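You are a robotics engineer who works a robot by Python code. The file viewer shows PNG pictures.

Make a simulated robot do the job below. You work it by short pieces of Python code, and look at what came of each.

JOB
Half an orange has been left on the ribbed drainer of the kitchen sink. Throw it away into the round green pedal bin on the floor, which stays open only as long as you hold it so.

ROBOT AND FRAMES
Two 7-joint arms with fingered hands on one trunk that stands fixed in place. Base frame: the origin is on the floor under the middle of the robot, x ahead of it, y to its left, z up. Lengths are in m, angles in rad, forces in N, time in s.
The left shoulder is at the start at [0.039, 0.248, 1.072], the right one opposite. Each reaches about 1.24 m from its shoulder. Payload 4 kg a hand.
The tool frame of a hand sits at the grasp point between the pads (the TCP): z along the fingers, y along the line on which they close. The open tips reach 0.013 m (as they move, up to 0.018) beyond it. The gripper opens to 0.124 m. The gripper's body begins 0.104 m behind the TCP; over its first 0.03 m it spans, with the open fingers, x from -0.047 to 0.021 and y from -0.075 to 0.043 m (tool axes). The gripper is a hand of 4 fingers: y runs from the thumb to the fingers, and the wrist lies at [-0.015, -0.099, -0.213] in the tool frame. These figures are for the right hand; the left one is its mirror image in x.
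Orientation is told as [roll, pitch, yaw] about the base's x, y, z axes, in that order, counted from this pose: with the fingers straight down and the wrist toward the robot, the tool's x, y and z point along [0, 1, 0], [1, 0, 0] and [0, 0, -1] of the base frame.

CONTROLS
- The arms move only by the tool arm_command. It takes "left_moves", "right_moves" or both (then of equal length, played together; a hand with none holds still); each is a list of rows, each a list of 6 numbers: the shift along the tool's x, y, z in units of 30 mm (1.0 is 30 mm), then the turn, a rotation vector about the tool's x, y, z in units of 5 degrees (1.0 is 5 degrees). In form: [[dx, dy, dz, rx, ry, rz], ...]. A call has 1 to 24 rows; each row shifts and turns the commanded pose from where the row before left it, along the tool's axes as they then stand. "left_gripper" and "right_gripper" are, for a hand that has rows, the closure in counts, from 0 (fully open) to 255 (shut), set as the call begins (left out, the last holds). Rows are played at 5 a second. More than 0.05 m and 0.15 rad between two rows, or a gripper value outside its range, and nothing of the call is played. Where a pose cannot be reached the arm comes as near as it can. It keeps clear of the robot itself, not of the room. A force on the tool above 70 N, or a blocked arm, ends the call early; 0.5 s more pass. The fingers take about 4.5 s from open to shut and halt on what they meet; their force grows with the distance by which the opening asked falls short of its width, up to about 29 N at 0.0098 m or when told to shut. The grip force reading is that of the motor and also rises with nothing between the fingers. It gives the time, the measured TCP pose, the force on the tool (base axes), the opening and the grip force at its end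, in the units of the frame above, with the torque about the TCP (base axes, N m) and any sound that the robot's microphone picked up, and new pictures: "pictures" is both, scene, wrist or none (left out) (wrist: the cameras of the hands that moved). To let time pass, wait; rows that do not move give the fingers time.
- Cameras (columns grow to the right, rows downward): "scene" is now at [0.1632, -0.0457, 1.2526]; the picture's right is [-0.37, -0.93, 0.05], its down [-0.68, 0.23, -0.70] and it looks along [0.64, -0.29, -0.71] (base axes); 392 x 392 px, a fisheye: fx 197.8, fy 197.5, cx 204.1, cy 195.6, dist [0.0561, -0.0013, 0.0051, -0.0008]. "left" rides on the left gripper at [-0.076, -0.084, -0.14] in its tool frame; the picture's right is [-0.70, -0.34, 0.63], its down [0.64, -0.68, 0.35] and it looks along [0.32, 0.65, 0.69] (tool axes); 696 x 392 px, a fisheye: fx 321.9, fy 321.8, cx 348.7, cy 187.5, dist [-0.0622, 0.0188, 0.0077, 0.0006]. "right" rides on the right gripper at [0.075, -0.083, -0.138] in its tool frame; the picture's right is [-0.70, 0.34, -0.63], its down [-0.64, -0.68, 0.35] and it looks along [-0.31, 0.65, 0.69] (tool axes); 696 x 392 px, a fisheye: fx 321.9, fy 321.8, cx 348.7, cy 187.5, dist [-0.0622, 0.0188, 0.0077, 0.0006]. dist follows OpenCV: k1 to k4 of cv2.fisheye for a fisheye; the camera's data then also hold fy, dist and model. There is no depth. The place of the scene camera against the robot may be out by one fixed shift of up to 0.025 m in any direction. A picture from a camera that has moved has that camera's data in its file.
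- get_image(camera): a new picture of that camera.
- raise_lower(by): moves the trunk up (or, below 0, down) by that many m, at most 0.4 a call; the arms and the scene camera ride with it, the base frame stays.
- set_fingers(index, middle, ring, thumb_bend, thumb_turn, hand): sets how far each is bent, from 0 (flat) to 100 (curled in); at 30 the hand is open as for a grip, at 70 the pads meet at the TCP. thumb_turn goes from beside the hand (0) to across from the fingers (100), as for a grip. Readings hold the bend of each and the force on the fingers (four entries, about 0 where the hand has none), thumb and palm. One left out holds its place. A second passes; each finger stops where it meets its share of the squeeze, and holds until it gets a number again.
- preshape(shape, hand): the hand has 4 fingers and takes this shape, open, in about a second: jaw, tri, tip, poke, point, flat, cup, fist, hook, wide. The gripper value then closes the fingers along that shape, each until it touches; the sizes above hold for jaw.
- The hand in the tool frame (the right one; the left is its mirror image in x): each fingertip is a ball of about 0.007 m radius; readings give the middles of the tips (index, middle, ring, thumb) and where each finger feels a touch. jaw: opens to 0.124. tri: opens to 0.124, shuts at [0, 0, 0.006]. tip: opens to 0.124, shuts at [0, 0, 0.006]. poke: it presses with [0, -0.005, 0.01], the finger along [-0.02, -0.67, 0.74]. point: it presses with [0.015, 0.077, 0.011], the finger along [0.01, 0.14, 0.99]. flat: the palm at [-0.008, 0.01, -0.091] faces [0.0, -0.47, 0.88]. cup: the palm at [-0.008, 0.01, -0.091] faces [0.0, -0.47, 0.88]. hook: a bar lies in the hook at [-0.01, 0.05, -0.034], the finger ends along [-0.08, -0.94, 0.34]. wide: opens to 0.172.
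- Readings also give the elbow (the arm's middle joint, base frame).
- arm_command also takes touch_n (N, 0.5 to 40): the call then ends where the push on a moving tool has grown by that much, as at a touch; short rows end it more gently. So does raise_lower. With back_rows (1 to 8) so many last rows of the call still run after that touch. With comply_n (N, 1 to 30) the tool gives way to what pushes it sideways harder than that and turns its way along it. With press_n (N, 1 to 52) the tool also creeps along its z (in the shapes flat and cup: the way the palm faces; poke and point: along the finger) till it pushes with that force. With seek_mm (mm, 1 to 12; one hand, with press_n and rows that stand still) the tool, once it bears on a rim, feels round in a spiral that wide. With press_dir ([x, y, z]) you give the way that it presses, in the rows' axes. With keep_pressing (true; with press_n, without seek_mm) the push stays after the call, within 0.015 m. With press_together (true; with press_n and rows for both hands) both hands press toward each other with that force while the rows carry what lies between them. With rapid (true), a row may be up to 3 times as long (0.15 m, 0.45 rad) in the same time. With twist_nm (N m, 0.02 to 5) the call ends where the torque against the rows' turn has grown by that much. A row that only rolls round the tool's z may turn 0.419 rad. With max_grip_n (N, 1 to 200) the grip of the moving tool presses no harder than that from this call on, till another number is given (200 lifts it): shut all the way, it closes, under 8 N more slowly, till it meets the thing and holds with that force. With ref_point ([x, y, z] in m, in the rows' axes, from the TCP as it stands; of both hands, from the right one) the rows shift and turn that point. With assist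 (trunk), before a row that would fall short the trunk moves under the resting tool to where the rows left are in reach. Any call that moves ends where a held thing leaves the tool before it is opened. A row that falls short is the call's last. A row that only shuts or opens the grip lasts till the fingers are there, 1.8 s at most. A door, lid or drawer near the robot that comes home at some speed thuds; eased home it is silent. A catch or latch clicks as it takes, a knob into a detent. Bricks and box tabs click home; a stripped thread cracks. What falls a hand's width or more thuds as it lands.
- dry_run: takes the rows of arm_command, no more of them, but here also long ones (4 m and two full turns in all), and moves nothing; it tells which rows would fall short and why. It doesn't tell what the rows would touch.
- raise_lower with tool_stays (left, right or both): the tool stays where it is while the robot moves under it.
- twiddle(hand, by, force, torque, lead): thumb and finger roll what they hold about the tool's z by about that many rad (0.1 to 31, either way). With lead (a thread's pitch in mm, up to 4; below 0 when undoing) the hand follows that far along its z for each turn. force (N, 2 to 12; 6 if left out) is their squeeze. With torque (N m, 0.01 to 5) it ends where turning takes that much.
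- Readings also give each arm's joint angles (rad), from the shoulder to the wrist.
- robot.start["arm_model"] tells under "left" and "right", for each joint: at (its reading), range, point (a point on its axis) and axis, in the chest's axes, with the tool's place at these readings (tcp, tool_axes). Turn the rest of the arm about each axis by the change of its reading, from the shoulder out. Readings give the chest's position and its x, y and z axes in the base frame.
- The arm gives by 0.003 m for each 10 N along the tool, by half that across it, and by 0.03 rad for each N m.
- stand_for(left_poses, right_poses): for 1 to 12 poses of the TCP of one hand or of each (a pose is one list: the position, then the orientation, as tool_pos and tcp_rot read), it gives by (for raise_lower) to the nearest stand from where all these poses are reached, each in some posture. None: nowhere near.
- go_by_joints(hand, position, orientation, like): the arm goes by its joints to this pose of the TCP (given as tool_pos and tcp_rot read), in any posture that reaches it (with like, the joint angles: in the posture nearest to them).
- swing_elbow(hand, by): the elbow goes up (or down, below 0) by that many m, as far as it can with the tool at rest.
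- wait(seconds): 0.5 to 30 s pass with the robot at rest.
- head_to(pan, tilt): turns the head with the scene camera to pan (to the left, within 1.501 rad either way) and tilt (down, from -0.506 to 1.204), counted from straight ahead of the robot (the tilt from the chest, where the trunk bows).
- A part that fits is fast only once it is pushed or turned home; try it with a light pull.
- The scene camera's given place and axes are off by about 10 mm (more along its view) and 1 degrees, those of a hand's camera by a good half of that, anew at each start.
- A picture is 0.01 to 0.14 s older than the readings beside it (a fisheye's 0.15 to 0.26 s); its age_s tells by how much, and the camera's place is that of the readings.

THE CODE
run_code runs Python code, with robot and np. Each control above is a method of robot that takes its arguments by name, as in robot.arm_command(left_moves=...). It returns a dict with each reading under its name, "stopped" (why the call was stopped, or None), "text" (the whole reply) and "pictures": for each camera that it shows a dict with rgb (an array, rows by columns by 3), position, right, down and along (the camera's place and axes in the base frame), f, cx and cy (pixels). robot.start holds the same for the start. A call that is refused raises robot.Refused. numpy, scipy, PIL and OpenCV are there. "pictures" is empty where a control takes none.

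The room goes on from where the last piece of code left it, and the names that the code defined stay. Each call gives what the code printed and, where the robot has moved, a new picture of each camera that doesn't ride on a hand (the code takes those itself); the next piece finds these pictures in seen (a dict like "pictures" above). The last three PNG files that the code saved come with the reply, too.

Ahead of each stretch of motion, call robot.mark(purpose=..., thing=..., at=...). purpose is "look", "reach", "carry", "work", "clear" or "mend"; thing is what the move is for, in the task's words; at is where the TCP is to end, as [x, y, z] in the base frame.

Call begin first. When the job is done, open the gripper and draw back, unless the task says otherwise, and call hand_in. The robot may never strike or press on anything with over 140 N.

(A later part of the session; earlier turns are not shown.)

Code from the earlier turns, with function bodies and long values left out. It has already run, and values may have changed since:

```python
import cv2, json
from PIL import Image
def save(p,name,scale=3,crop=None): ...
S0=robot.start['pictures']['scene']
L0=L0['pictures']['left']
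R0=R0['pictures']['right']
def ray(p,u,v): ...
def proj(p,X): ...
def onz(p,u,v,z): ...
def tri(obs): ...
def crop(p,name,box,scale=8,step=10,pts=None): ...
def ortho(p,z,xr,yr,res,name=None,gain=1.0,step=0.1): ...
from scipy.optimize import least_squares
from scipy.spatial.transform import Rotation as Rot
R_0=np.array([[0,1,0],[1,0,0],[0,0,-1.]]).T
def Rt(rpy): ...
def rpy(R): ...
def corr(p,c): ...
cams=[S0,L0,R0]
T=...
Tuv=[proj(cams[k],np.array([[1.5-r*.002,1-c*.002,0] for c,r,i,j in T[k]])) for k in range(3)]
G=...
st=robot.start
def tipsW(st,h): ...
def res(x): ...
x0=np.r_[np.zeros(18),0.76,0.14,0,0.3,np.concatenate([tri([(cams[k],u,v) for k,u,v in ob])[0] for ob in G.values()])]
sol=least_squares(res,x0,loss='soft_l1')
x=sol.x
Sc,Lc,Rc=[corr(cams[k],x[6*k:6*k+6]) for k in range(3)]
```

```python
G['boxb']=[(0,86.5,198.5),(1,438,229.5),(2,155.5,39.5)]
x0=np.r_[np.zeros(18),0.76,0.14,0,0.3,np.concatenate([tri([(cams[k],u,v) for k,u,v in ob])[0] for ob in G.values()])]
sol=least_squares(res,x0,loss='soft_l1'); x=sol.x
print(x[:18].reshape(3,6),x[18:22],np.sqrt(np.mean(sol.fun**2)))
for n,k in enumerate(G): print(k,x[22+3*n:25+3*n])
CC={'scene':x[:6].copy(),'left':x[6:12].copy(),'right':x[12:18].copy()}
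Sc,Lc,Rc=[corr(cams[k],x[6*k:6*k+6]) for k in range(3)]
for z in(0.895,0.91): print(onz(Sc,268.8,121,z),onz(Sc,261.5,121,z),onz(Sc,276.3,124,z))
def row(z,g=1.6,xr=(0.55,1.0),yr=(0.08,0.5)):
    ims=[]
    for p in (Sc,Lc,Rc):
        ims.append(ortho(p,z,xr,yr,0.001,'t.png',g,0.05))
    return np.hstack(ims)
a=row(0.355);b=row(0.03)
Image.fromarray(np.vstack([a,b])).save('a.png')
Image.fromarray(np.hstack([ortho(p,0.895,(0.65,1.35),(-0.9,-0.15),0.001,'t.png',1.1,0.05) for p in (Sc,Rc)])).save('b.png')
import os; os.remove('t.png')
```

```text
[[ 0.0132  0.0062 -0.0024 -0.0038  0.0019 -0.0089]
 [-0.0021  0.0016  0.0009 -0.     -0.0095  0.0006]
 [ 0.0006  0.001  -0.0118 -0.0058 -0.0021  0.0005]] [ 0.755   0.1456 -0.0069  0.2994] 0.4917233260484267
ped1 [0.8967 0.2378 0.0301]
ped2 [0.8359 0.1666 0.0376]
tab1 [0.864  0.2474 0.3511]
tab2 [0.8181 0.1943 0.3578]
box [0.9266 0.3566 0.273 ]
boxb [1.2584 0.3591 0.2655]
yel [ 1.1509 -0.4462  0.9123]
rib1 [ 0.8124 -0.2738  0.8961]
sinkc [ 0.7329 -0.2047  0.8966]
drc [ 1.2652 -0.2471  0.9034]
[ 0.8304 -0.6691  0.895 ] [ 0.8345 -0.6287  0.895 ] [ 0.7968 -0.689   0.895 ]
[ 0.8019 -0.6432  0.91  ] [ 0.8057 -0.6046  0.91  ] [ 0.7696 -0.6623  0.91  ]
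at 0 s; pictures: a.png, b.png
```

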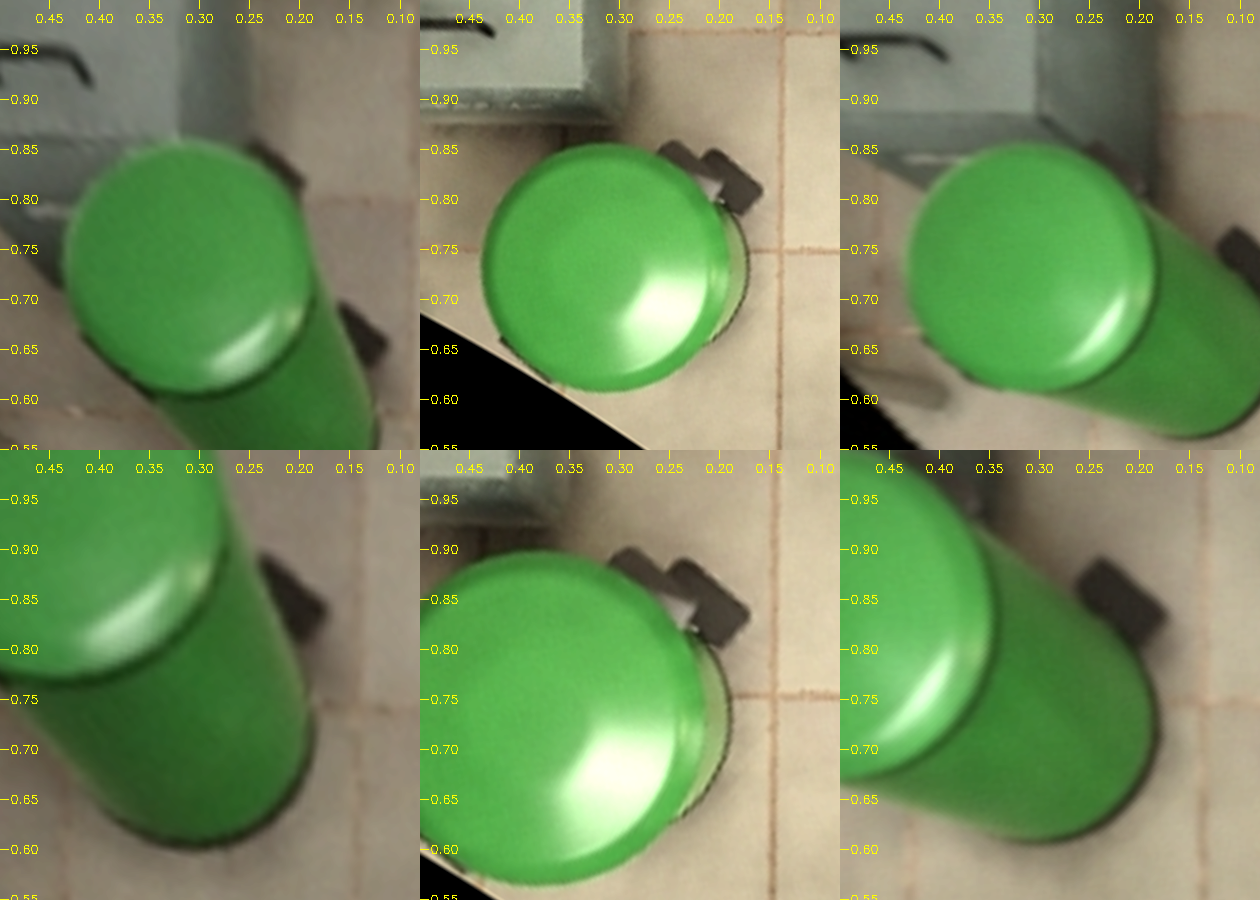

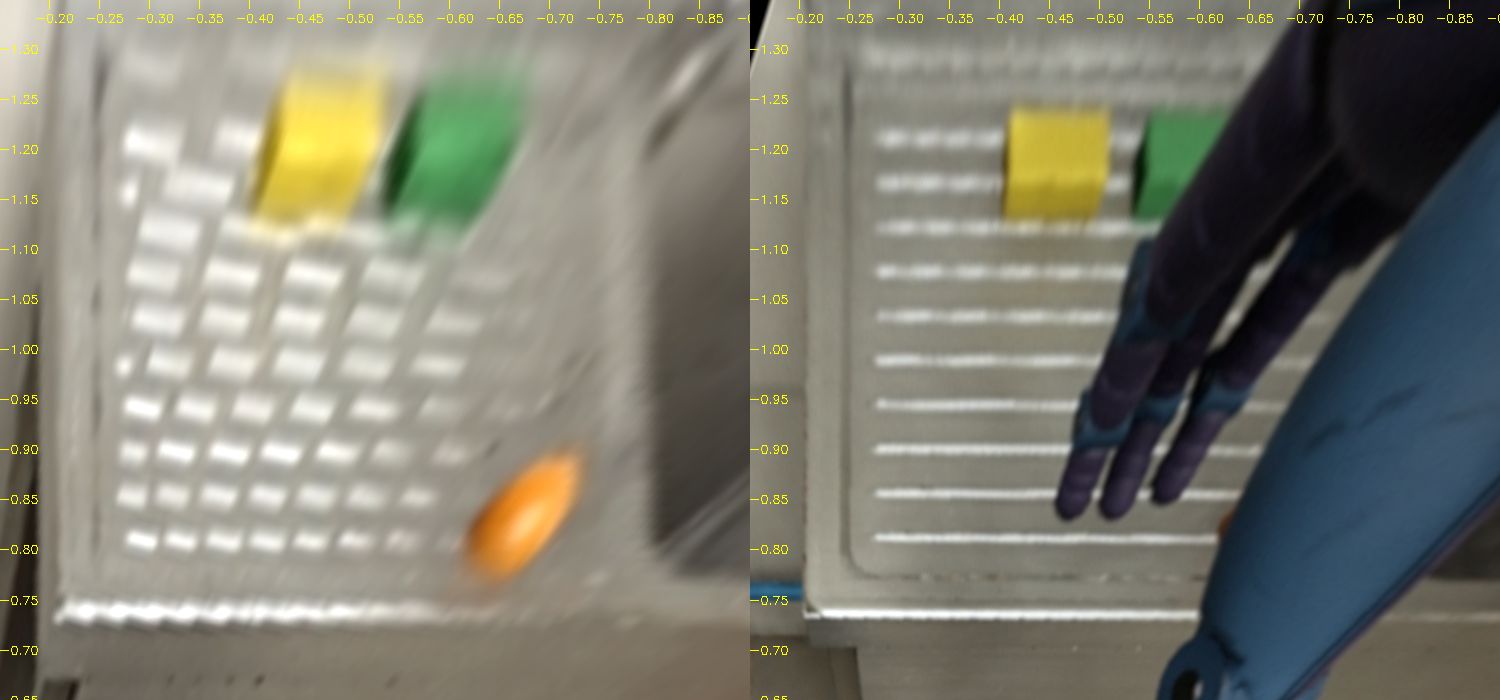

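```python
state=dict(robot.start)
def upd(r):
    for k,v in r.items():
        if k not in('pictures','text'): state[k]=v
    return r
def pose(h): return np.array(state[h+'_tool_pos']),Rt(state[h+'_tcp_rot'])
def rows_from(p0,R0_,poses):
    rows=[];p,R=p0,R0_
    for q,Q in poses:
        rows.append([float(v) for v in np.r_[R.T@(q-p)/0.03,Rot.from_matrix(R.T@Q).as_rotvec()/np.radians(5)]]);p,R=q,Q
    return rows
BIN=np.array([0.733,0.312]);FR=np.array([0.76,-0.65]);PED=np.array([0.853,0.208,0.03])
tipL={'point':np.array([-0.015,0.077,0.011]),'poke':np.array([0,-0.005,0.01])}
for sh in tipL:
  for yaw in (45,70,90,120):
    for tilt in (0,20,40):
        R=Rt([0,-np.radians(tilt),np.radians(yaw)]); p=PED-[0,0,0.02]-R@tipL[sh]
        r=robot.stand_for(left_poses=[list(map(float,np.r_[p,rpy(R)]))])
        print(sh,yaw,tilt,(p+R@[0.015,-0.099,-0.213]).round(3),r['text'][:150])
print(robot.stand_for(right_poses=[[0.81,-0.645,0.91,0,0,-0.4]])['text'])
print(robot.stand_for(right_poses=[[0.74,0.30,0.38,0,0,1.2]])['text'])
R=Rt([0,0,np.radians(70)]);p=PED+[0,0,0.3]-R@tipL['point']
print(robot.dry_run(left_moves=rows_from(*pose('left'),[(p,R)])))
print(robot.dry_run(right_moves=rows_from(*pose('right'),[(np.array([0.81,-0.645,1.0]),Rt([0,0,-0.4])),(np.array([0.81,-0.645,0.91]),Rt([0,0,-0.4]))])))
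```

```text
point 45 0 [0.707 0.105 0.234] by: -0.2
point 45 20 [0.661 0.058 0.16 ] by: -0.2
point 45 40 [0.635 0.032 0.068] by: None
point 70 0 [0.765 0.053 0.234] by: -0.2
point 70 20 [ 0.742 -0.009  0.16 ] by: None
point 70 40 [ 0.729 -0.044  0.068] by: None
point 90 0 [0.823 0.032 0.234] by: None
point 90 20 [ 0.823 -0.034  0.16 ] by: None
point 90 40 [ 0.823 -0.071  0.068] by: None
point 120 0 [0.915 0.041 0.234] by: None
point 120 20 [ 0.948 -0.017  0.16 ] by: None
point 120 40 [ 0.966 -0.048  0.068] by: None
poke 45 0 [0.776 0.152 0.233] by: -0.2
poke 45 20 [0.726 0.102 0.187] by: -0.2
poke 45 40 [0.69  0.066 0.12 ] by: -0.2
poke 70 0 [0.807 0.125 0.233] by: -0.2
poke 70 20 [0.783 0.058 0.187] by: None
poke 70 40 [0.765 0.011 0.12 ] by: None
poke 90 0 [0.838 0.114 0.233] by: None
poke 90 20 [0.838 0.043 0.187] by: None
poke 90 40 [ 0.838 -0.007  0.12 ] by: None
poke 120 0 [0.887 0.119 0.233] by: None
poke 120 20 [0.922 0.058 0.187] by: None
poke 120 40 [0.948 0.014 0.12 ] by: None
by: 0.0
by: -0.2
{'stopped': None, 'text': 'every row is in reach\nleft fingertips at the last pose, as now bent (base frame): [[0.844, 0.202, 0.339], [0.828, 0.208, 0.339], [0.812, 0.215, 0.344], [0.789, 0.075, 0.343]]', 'every row is in reach': '', 'left fingertips at the last pose, as now bent (base frame)': [[0.844, 0.202, 0.339], [0.828, 0.208, 0.339], [0.812, 0.215, 0.344], [0.789, 0.075, 0.343]], 'pictures': {}}
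{'stopped': None, 'text': 'every row is in reach\nright fingertips at the last pose, as now bent (base frame): [[0.876, -0.665, 0.908], [0.869, -0.681, 0.908], [0.863, -0.697, 0.913], [0.746, -0.618, 0.911]]', 'every row is in reach': '', 'right fingertips at the last pose, as now bent (base frame)': [[0.876, -0.665, 0.908], [0.869, -0.681, 0.908], [0.863, -0.697, 0.913], [0.746, -0.618, 0.911]], 'pictures': {}}
at 0 s; pictures: scene
```

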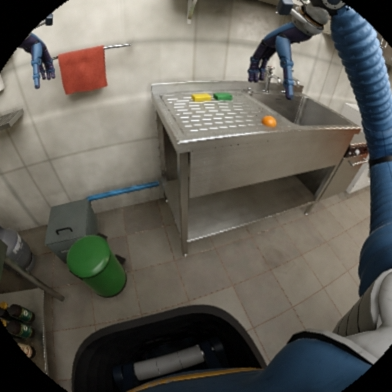

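```python
from scipy.interpolate import PchipInterpolator, CubicSpline
from scipy.spatial.transform import Slerp
def path(wps,n=None,vmax=0.042,wmax=0.12,ramp=0.25):
    P=np.array([w[0] for w in wps]);Rs=Rot.from_matrix(np.array([w[1] for w in wps]))
    d=np.maximum(np.linalg.norm(np.diff(P,axis=0),axis=1)/vmax,(Rs[:-1].inv()*Rs[1:]).magnitude()/wmax)+1e-6
    s=np.r_[0,np.cumsum(d)]
    if n is None: n=max(2,int(np.ceil(s[-1]/(1-ramp))))
    t=(np.arange(n)+.5)/n; v=np.minimum(1,np.minimum(t,1-t)/ramp); u=np.minimum(np.cumsum(v)/v.sum()*s[-1],s[-1])
    f=CubicSpline(s,P,bc_type='natural'); sl=Slerp(s,Rs)
    return [(f(a),sl(a).as_matrix()) for a in u]
def show(r,h):
    print('stopped',r['stopped'],'t',r.get('time_s'))
    for hh in ([h] if h!='both' else ['left','right']):
        print({k[len(hh)+1:]:v for k,v in r.items() if k.startswith(hh+'_')})
    print({k:v for k,v in r.items() if not k.startswith(('left_','right_')) and k not in('text','pictures','stopped','time_s')})
def move(h,wps,n=None,vmax=0.042,**kw):
    p0=pose(h); ps=path([p0]+wps,n,vmax)
    r=upd(robot.arm_command(**{h+'_moves':rows_from(*p0,ps)},**kw)); show(r,h); return r
def pic(c):
    return corr(robot.get_image(camera=c)['pictures'][c],CC[c])
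robot.mark(purpose='reach',thing='half an orange',at=[0.81,-0.645,0.91])
r=move('right',[(np.array([0.797,-0.635,1.0]),Rt([0,0,-0.45]))])
import time; time.sleep(0.4)
R1=pic('right');S1=pic('scene');st1=dict(state)
save(R1,'r.png',2);crop(S1,'s.png',(220,60,320,150),9)
```

```text
stopped None t 3.9
{'tool_pos': [0.7967, -0.635, 1.0039], 'tcp_rot': [0.004, 0.0, -0.45], 'ft_force': [0.8, -0.2, 0.2], 'torque': [0.06, -0.01, -0.03], 'finger_gap': 0.1238, 'grip_force': 0.0, 'shape': 'jaw', 'bend': [30.0, 30.0, 30.0, 30.0, 98.0], 'finger forces': [0.0, 0.0, 0.1, 0.0, 0.0, 0.0], 'fingertips': [[0.0082, 0.0692, 0.0049], [-0.0093, 0.0689, 0.0047], [-0.026, 0.0699, 0.0], [0.0002, -0.0688, 0.0009]], 'joint angles': [1.37, 1.143, -0.789, 1.571, 0.97, -1.539, 0.689], 'elbow': [0.2707, -0.7115, 1.0149]}
{"right joints allow a turn about the tool's z of": [2.269, -2.269], 'trunk travel left (down, up)': [-0.234, 0.243], 'chest position': [0.0058, -0.002, 1.0769], 'chest axes': [[0.989, 0.0003, -0.1479], [0.0, 1.0, 0.0022], [0.1479, -0.0022, 0.989]], 'head pan, tilt': [-0.379, 0.656]}
at 4 s; pictures: scene, r.png, s.png
```

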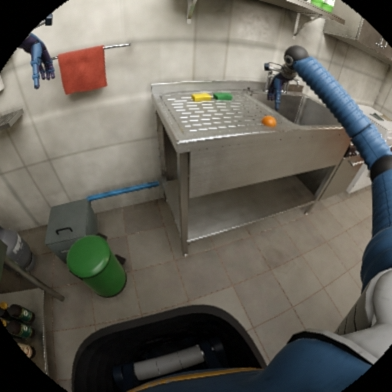

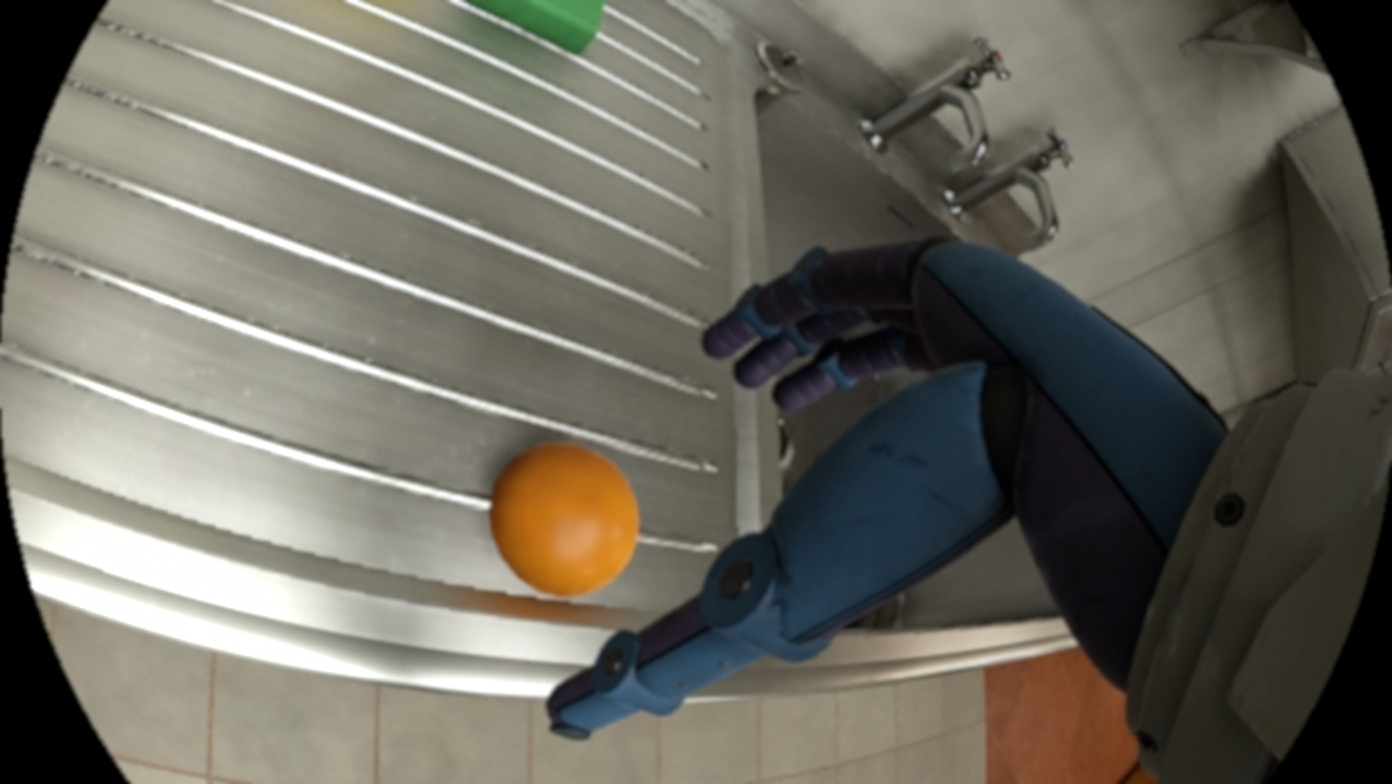

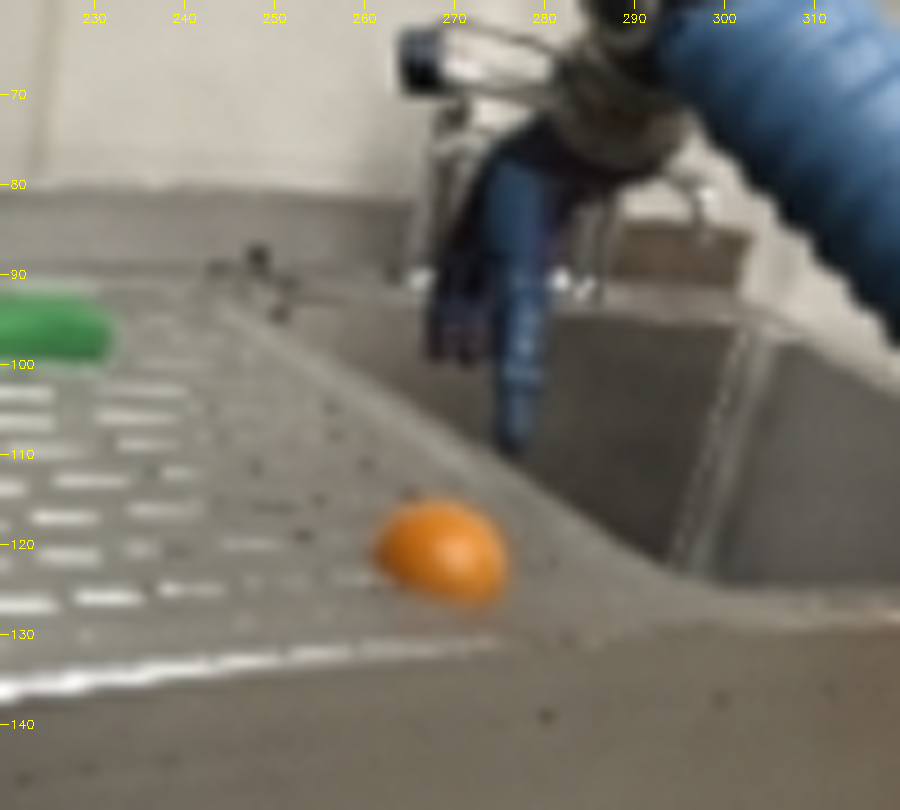

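```python
R1u=robot.get_image(camera='right')['pictures']['right']
def contour(p,box,up=6):
    im=cv2.resize(np.ascontiguousarray(p['rgb'][box[1]:box[3],box[0]:box[2]]),None,fx=up,fy=up,interpolation=cv2.INTER_CUBIC).astype(float)
    m=((im[...,0]-im[...,2])/(im[...,0]+1)>0.52).astype(np.uint8)
    c=max(cv2.findContours(m,cv2.RETR_EXTERNAL,cv2.CHAIN_APPROX_NONE)[0],key=cv2.contourArea)[:,0]
    c=(c+.5)/up-.5+box[:2]; return c[::max(1,len(c)//50)]
cS=contour(S1,(255,108,282,131));cR=contour(R1,(235,212,330,299))
th,ph=np.meshgrid(np.linspace(0,2*np.pi,90),np.linspace(0,np.pi/2,25))
U=np.stack([np.cos(th)*np.cos(ph),np.sin(th)*np.cos(ph),np.sin(ph)],-1).reshape(-1,3)
from scipy.spatial import ConvexHull
def hemi(x): return x[:3]+Rot.from_rotvec([x[5],x[6],0]).apply(U*[x[3],x[3],x[4]])
for nm,RR in(('corr',R1),('raw',R1u)):
    def f(x):
        r=[]
        for p,c in((S1,cS),(RR,cR)):
            e=ConvexHull(proj(p,hemi(x))).equations
            r+=list((c@e[:,:2].T+e[:,2]).max(1))
        return np.r_[r,x[5]*5,x[6]*2]
    s=least_squares(f,[0.805,-0.645,0.895,0.033,0.033,0,0],x_scale=[.01]*5+[.1]*2);print(nm,s.x,np.sqrt(np.mean(s.fun**2)))
    for z in(0.89,0.895,0.9):
        print(z,[onz(RR,u/2-.25,v/2-.25,z)[:2].round(4) for u,v in[(400,482),(450,396),(480,315),(500,240),(520,168)]])
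    print(proj(RR,tipsW(st1,'right')).ravel())
print(proj(S1,tipsW(st1,'right')))
Image.fromarray(np.hstack([ortho(p,0.895,(0.68,1.0),(-0.82,-0.5),0.0005,'b.png',1.1,0.02) for p in (R1,R1u)])).save('b.png')
crop(R1u,'r.png',(220,140,420,390),4,pts=tipsW(st1,'right'))
```

```text
corr [ 0.8148 -0.6545  0.8915  0.0354  0.035   0.0187  0.026 ] 0.24128934258440532
0.89 [array([ 0.8159, -0.5774]), array([ 0.8601, -0.5942]), array([ 0.905 , -0.6018]), array([ 0.9519, -0.6042]), array([ 1.0062, -0.606 ])]
0.895 [array([ 0.8146, -0.5764]), array([ 0.8579, -0.5928]), array([ 0.902 , -0.6003]), array([ 0.948 , -0.6027]), array([ 1.0012, -0.6045])]
0.9 [array([ 0.8133, -0.5754]), array([ 0.8558, -0.5915]), array([ 0.899 , -0.5988]), array([ 0.9441, -0.6012]), array([ 0.9962, -0.6029])]
[359.3776 169.1771 375.7532 185.0398 395.2741 196.314  288.2002 356.8686]
raw [ 0.8215 -0.6585  0.8875  0.0348  0.0359  0.0449  0.0289] 0.2857902305431257
0.89 [array([ 0.8214, -0.5821]), array([ 0.8644, -0.5982]), array([ 0.9082, -0.6056]), array([ 0.954 , -0.6079]), array([ 1.007 , -0.6095])]
0.895 [array([ 0.8201, -0.5811]), array([ 0.8622, -0.5969]), array([ 0.9052, -0.6041]), array([ 0.9501, -0.6063]), array([ 1.002, -0.608])]
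0.9 [array([ 0.8187, -0.58  ]), array([ 0.8601, -0.5956]), array([ 0.9021, -0.6026]), array([ 0.9461, -0.6048]), array([ 0.997 , -0.6064])]
[360.1517 171.5778 377.3333 188.2636 397.7824 200.0808 284.7408 371.936 ]
[[267.7729  97.6794]
 [271.4735  98.3098]
 [275.1436  97.9236]
 [276.4365 107.7122]]
at 4 s; pictures: b.png, r.png
```

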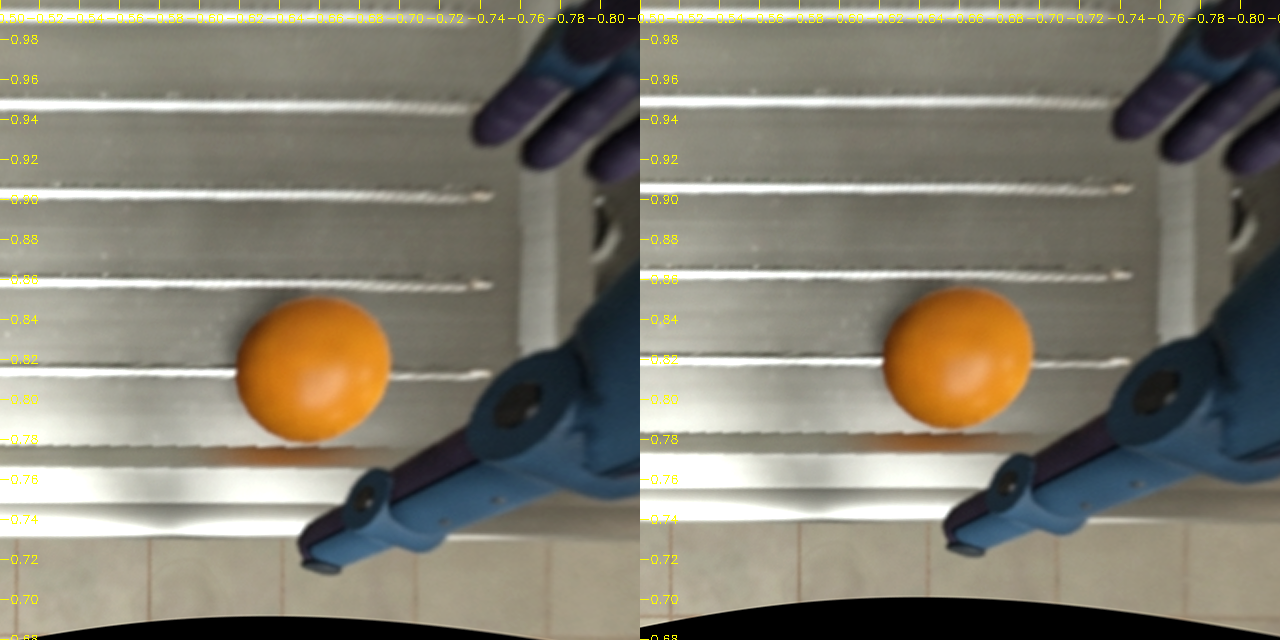

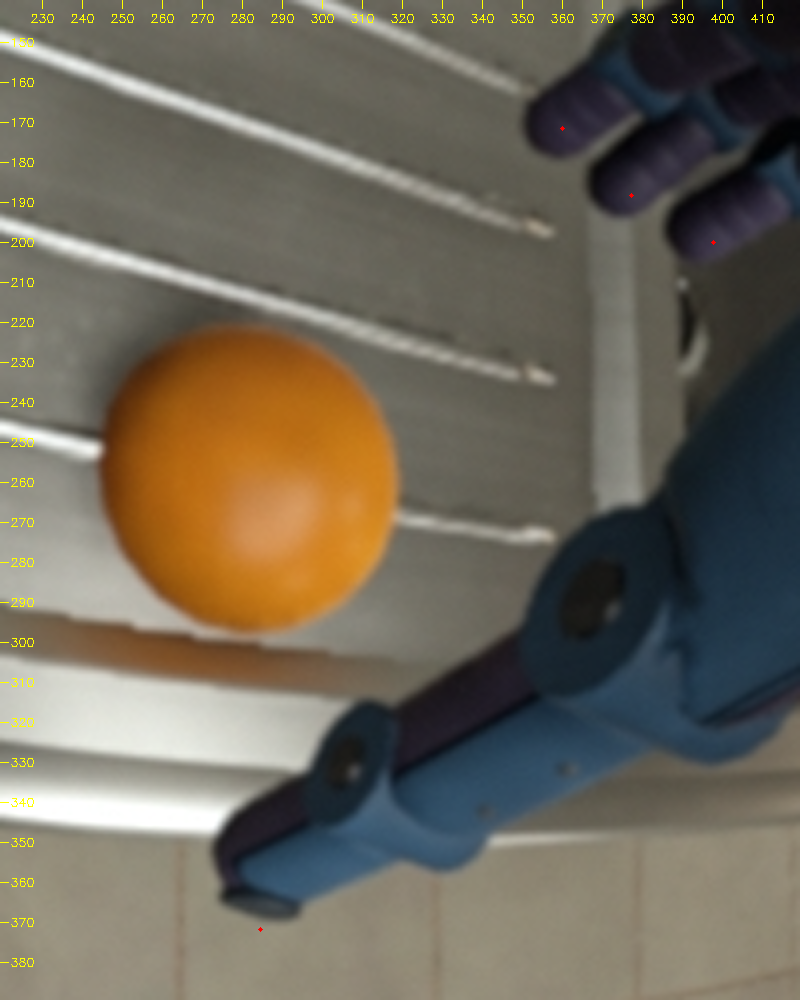

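```python
OR=np.array([0.8148,-0.6545,0.8915]);Rg=Rt([0,0,-1.13])
pg=OR+Rg@[0.003,0,0];pg[2]=0.909
print(robot.dry_run(right_moves=rows_from(*pose('right'),[(pg+[0,0,0.025],Rg),(pg,Rg)]))['text'])
robot.mark(purpose='reach',thing='half an orange',at=[float(v) for v in pg])
r=move('right',[(pg+[0,0,0.06],Rt([0,0,-0.95])),(pg+[0,0,0.02],Rg)],n=10,right_gripper=62)
time.sleep(0.4)
R2=pic('right');S2=pic('scene');st2=dict(state)
xo=[0.8148,-0.6545,0.8915,0.0354,0.035,0.0187,0.026]
crop(R2,'r.png',(250,120,520,392),4,pts=np.vstack([tipsW(st2,'right'),hemi(np.array(xo))[:90]]))
crop(S2,'s.png',(230,70,310,150),10,pts=tipsW(st2,'right'))
print(tipsW(st2,'right'))
```

```text
every row is in reach
right fingertips at the last pose, as now bent (base frame): [[0.854, -0.713, 0.903], [0.838, -0.72, 0.903], [0.823, -0.728, 0.908], [0.788, -0.592, 0.906]]
stopped None t 6.6
{'tool_pos': [0.8165, -0.6536, 0.9288], 'tcp_rot': [-0.006, -0.003, -1.131], 'ft_force': [-0.8, 0.6, 0.3], 'torque': [0.01, 0.03, 0.0], 'finger_gap': 0.0932, 'grip_force': 0.0, 'shape': 'jaw', 'bend': [40.0, 40.0, 40.0, 40.0, 99.0], 'finger forces': [0.0, 0.0, 0.0, 0.0, 0.1, 0.1], 'fingertips': [[0.0082, 0.0535, 0.0053], [-0.0097, 0.0546, 0.0056], [-0.0244, 0.0555, 0.0], [0.0008, -0.0553, 0.0037]], 'joint angles': [1.346, 1.042, -0.866, 1.484, 0.675, -1.792, 1.267], 'elbow': [0.3122, -0.6845, 0.9915]}
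{"right joints allow a turn about the tool's z of": [1.92, -2.967], 'trunk travel left (down, up)': [-0.234, 0.243], 'chest position': [0.0062, -0.0018, 1.0764], 'chest axes': [[0.9889, 0.0004, -0.1487], [-0.0001, 1.0, 0.0021], [0.1487, -0.002, 0.9889]], 'head pan, tilt': [-0.379, 0.656]}
[[ 0.8467 -0.6985  0.9236]
 [ 0.8309 -0.7072  0.9234]
 [ 0.8181 -0.7142  0.9291]
 [ 0.7937 -0.6032  0.9249]]
at 7 s; pictures: scene, r.png, s.png
```

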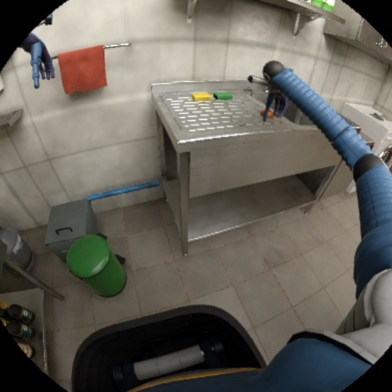

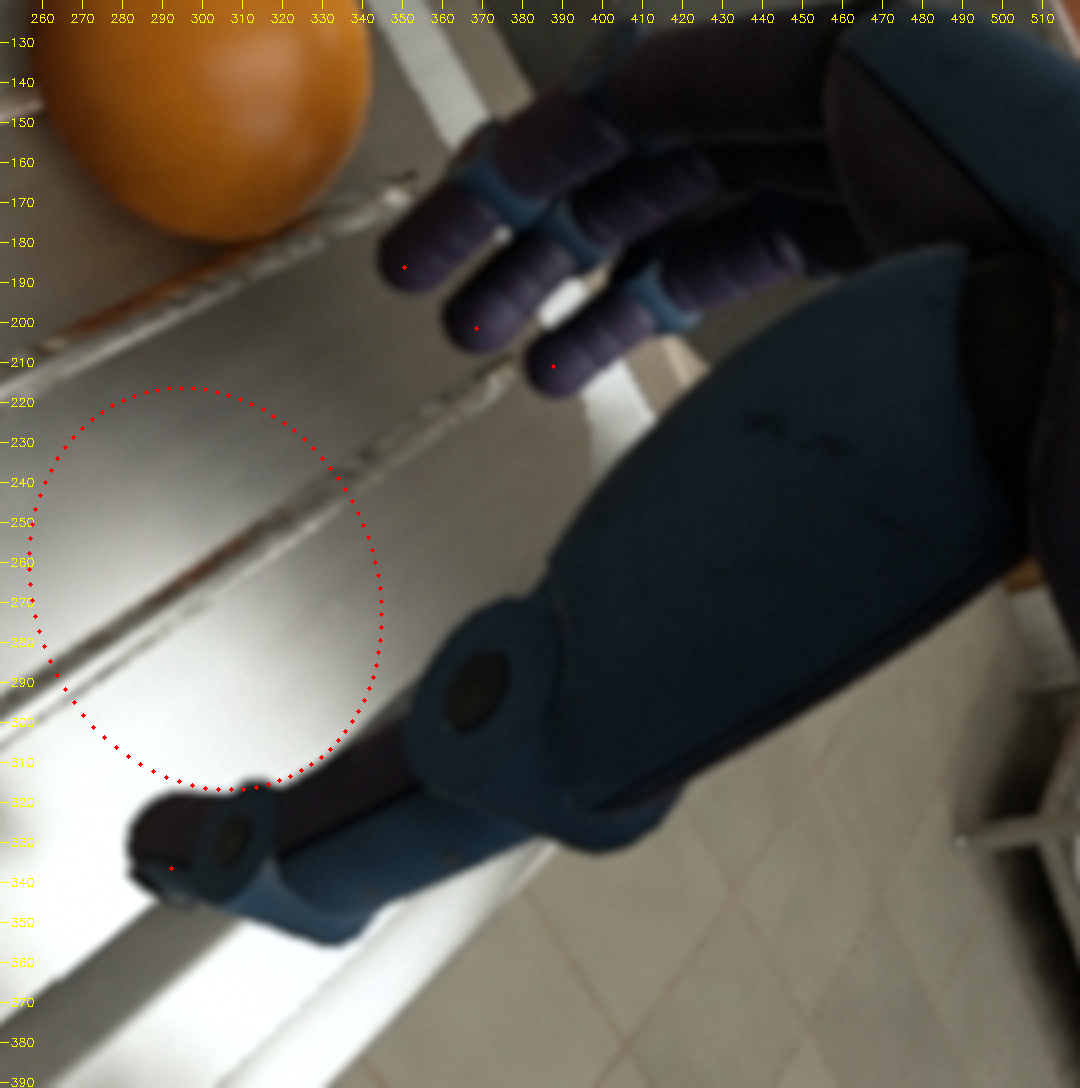

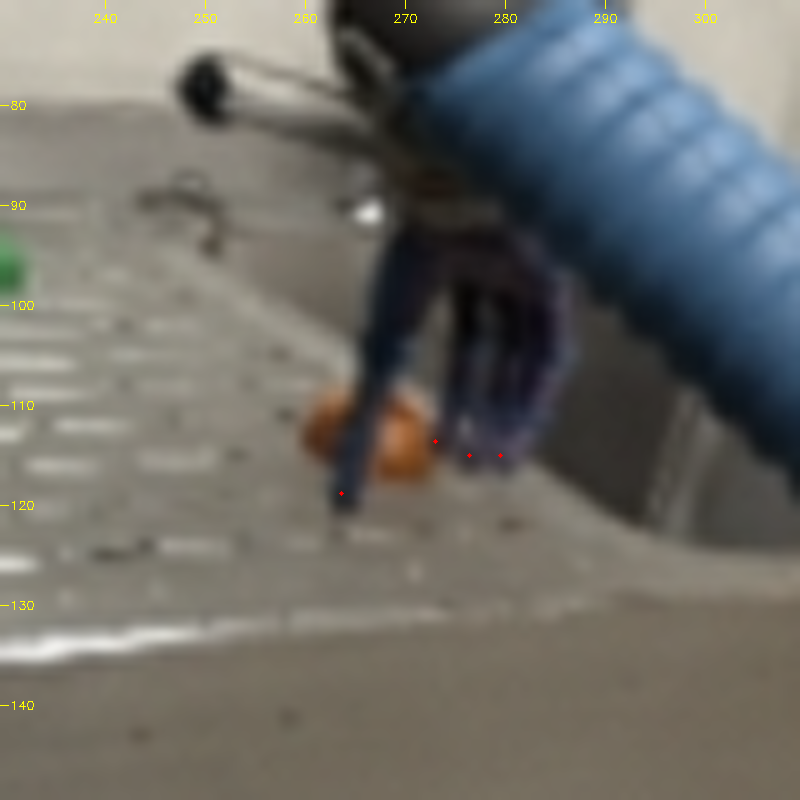

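```python
R3=pic('right');S3=pic('scene')
cR2=contour(R2,(245,70,350,180));cR=contour(R3,(245,70,350,180))
print(cR2.mean(0),cR.mean(0))
def fit1(p,c,x0):
    def f(x):
        e=ConvexHull(proj(p,hemi(np.r_[x,0.0354,0.035,0.0187,0.0]))).equations
        return (c@e[:,:2].T+e[:,2]).max(1)
    s=least_squares(f,x0,x_scale=[.01]*3,loss='soft_l1');print(s.x,np.sqrt(np.mean(s.fun**2)));return s.x
OR2=fit1(R3,cR,[0.89,-0.68,0.8915])
H=hemi(np.r_[OR2,0.0354,0.035,0.0187,0])
crop(R3,'r.png',(150,0,520,392),3,step=20,pts=H[:90])
crop(S3,'s.png',(230,70,310,150),10,pts=np.vstack([H[:90:3],H[-1:]]))
ortho(R3,0.8915,(0.72,1.04),(-0.84,-0.52),0.0005,'b.png',1.3,0.04);
```

```text
[298.9101 137.5768] [298.7304 138.4657]
[ 0.8987 -0.7021  0.8948] 1.1068090294803972
at 7 s; pictures: r.png, s.png, b.png
```

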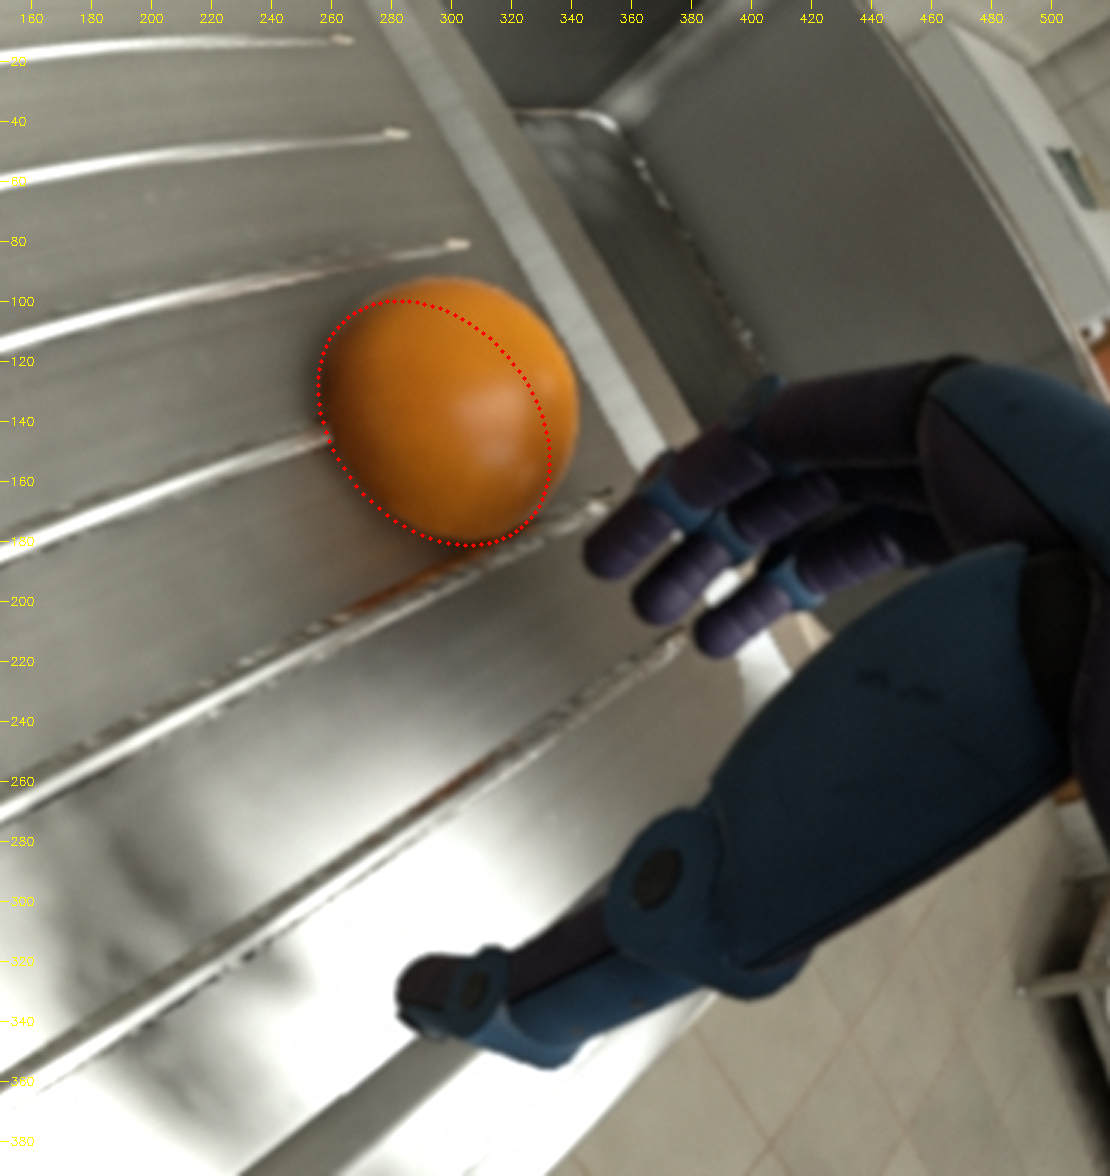

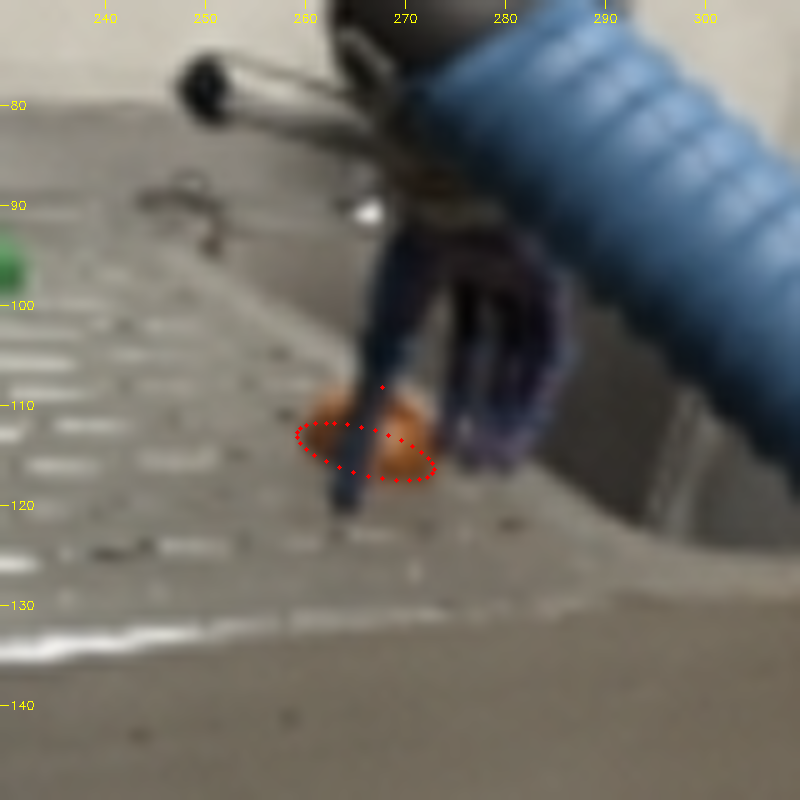

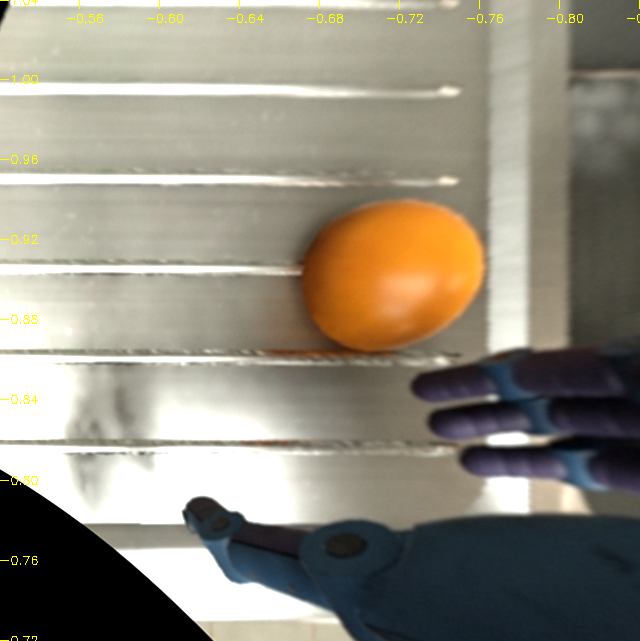

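```python
OR=np.array([0.900,-0.7035,0.8925]);Rg=Rt([0,0,-0.68])
pg=OR+Rg@[0.003,0,0];pg[2]=0.906
p0,_=pose('right')
wps=[(p0+[0.004,-0.002,0.024],Rt([0,0,-1.10])),((p0+pg)/2+[0.012,-0.006,0.04],Rt([0,0,-0.85])),(pg+[-0.002,0.001,0.04],Rt([0,0,-0.70])),(pg+[0,0,0.02],Rg)]
print(robot.dry_run(right_moves=rows_from(*pose('right'),wps+[(pg,Rg)]))['text'])
robot.mark(purpose='reach',thing='half an orange',at=[float(v) for v in pg])
r=move('right',wps,n=10)
time.sleep(0.4)
R4=pic('right');S4=pic('scene');st4=dict(state)
H=hemi(np.r_[OR,0.0354,0.035,0.0187,0])
crop(R4,'r.png',(200,120,470,392),4,pts=np.vstack([tipsW(st4,'right'),H[:90]]))
crop(S4,'s.png',(230,70,310,150),10,pts=tipsW(st4,'right'))
print(tipsW(st4,'right'))
```

```text
every row is in reach
right fingertips at the last pose, as now bent (base frame): [[0.949, -0.729, 0.9], [0.939, -0.743, 0.9], [0.929, -0.756, 0.905], [0.86, -0.667, 0.901]]
stopped None t 9.0
{'tool_pos': [0.9012, -0.7015, 0.9271], 'tcp_rot': [0.001, 0.001, -0.683], 'ft_force': [-0.8, 0.8, -0.4], 'torque': [-0.03, 0.0, -0.04], 'finger_gap': 0.0932, 'grip_force': 0.0, 'shape': 'jaw', 'bend': [40.0, 40.0, 40.0, 40.0, 99.0], 'finger forces': [0.0, 0.0, 0.0, 0.1, 0.0, 0.0], 'fingertips': [[0.0082, 0.0535, 0.0053], [-0.0097, 0.0546, 0.0056], [-0.0244, 0.0555, 0.0], [0.0008, -0.0553, 0.0037]], 'joint angles': [1.405, 0.963, -0.855, 1.187, 0.777, -1.433, 0.735], 'elbow': [0.35, -0.6576, 0.9951]}
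{"right joints allow a turn about the tool's z of": [1.745, -1.745], 'trunk travel left (down, up)': [-0.234, 0.243], 'chest position': [0.007, -0.0014, 1.0747], 'chest axes': [[0.9888, 0.0004, -0.1492], [-0.0001, 1.0, 0.0022], [0.1492, -0.0021, 0.9888]], 'head pan, tilt': [-0.379, 0.656]}
[[ 0.9479 -0.7289  0.9218]
 [ 0.9374 -0.7435  0.9214]
 [ 0.9289 -0.7555  0.927 ]
 [ 0.8588 -0.666   0.9235]]
at 9 s; pictures: scene, r.png, s.png
```

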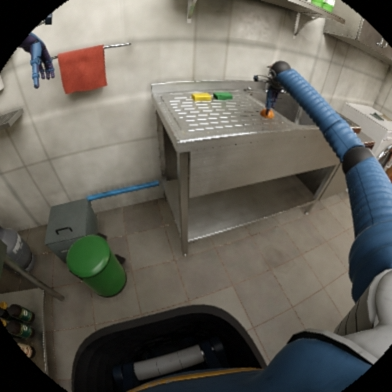

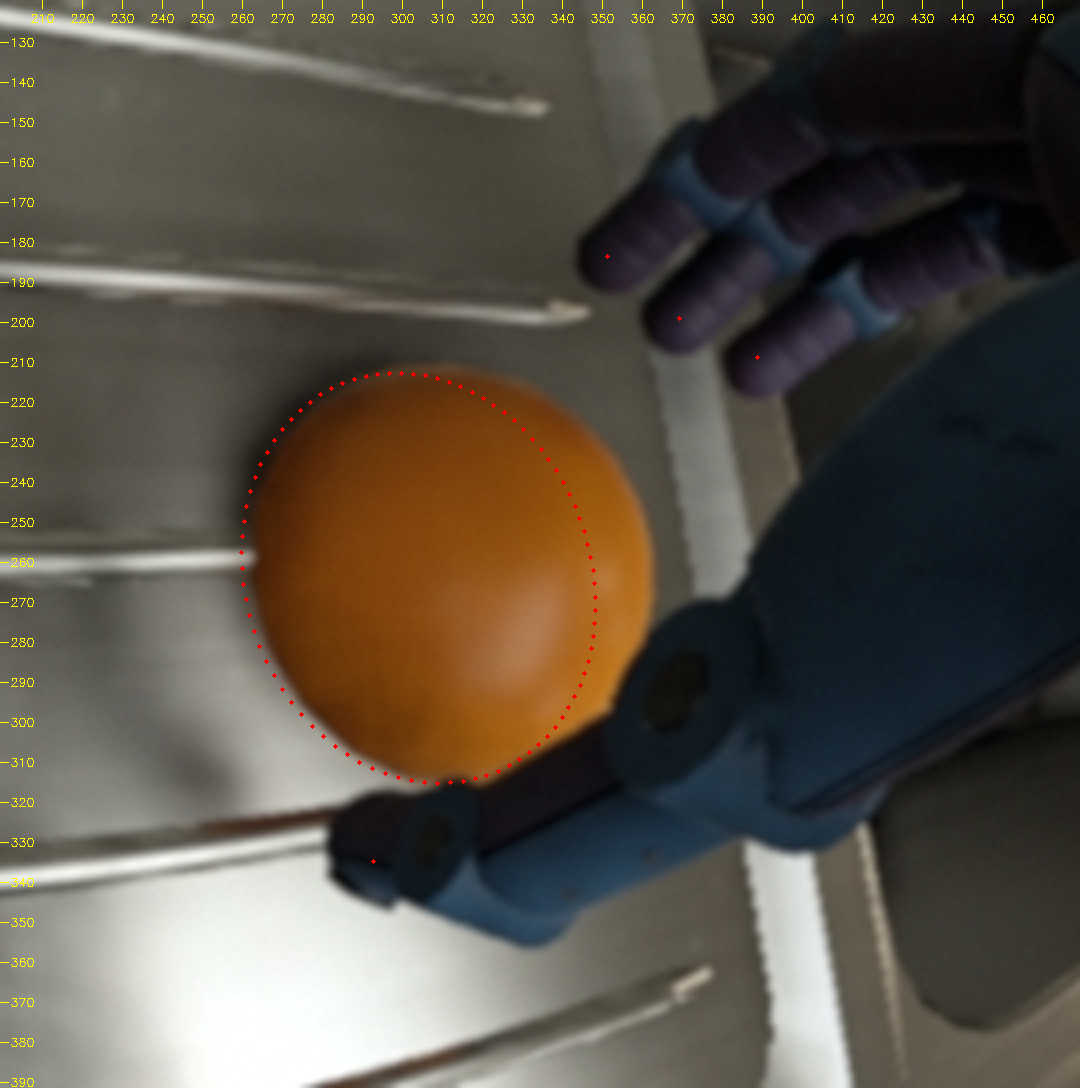

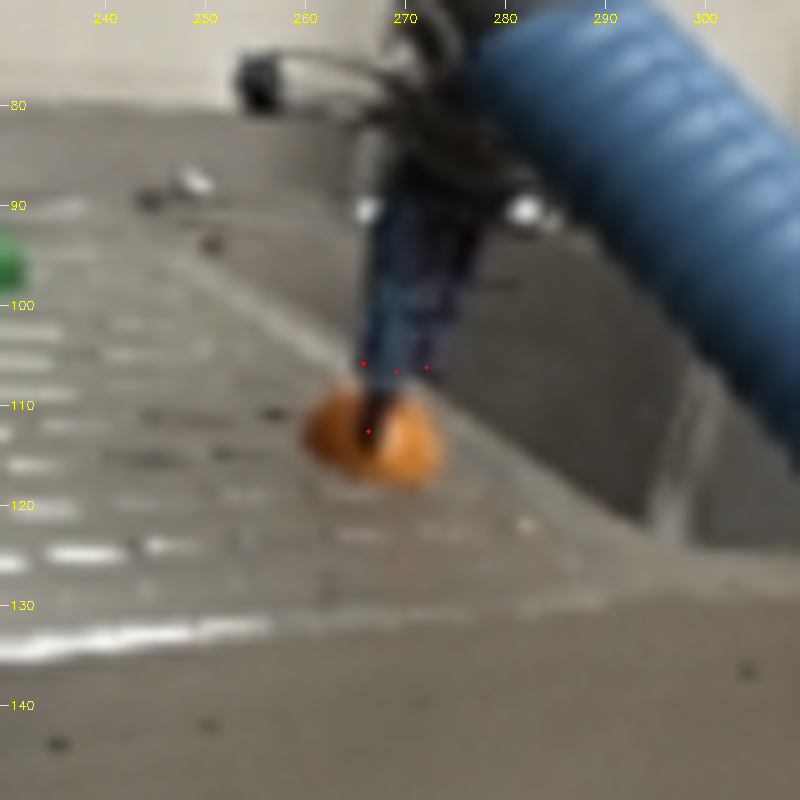

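```python
pg=np.array([0.9015,-0.7025,0.9045])
robot.mark(purpose='reach',thing='half an orange',at=[float(v) for v in pg])
r=move('right',[(pg,Rg)],n=4,touch_n=3)
if r['stopped'] is None and max(r['right_finger forces'])<0.6:
    r=upd(robot.arm_command(right_moves=[[0]*6]*3,right_gripper=255,max_grip_n=9));show(r,'right')
time.sleep(0.3)
R5=pic('right');S5=pic('scene')
crop(R5,'r.png',(200,120,470,392),4,pts=tipsW(state,'right'))
print(tipsW(state,'right'))
```

```text
stopped stopped in row 4 (right hand): the force on the tool changed by as much as was asked; the commanded pose now lies on the row's line, as far along as the tool got t 10.6
{'tool_pos': [0.9014, -0.7028, 0.9067], 'tcp_rot': [0.001, -0.001, -0.683], 'ft_force': [-0.1, -0.1, 0.2], 'torque': [-0.04, -0.03, 0.03], 'finger_gap': 0.093, 'grip_force': 0.0, 'shape': 'jaw', 'bend': [40.0, 40.0, 40.0, 40.0, 99.0], 'finger forces': [0.1, 0.7, 0.0, 0.1, 0.1, 0.0], 'fingertips': [[0.0082, 0.0535, 0.0053], [-0.0097, 0.0546, 0.0056], [-0.0244, 0.0555, 0.0], [0.0008, -0.0553, 0.0037]], 'touch': [None, [-0.0134, 0.0534, 0.0127], None, None], 'joint angles': [1.386, 0.97, -0.871, 1.19, 0.782, -1.405, 0.75], 'elbow': [0.346, -0.6607, 0.9946]}
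{"right joints allow a turn about the tool's z of": [1.745, -1.745], 'trunk travel left (down, up)': [-0.234, 0.244], 'chest position': [0.0071, -0.0027, 1.0754], 'chest axes': [[0.9889, 0.0003, -0.1484], [0.0, 1.0, 0.0021], [0.1484, -0.0021, 0.9889]], 'head pan, tilt': [-0.379, 0.656], 'stopped in row 4 (right hand)': "the force on the tool changed by as much as was asked; the commanded pose now lies on the row's line, as far along as the tool got"}
[[ 0.9481 -0.7302  0.9015]
 [ 0.9376 -0.7448  0.9011]
 [ 0.9291 -0.7568  0.9067]
 [ 0.859  -0.6673  0.9029]]
at 11 s; pictures: scene, r.png
```

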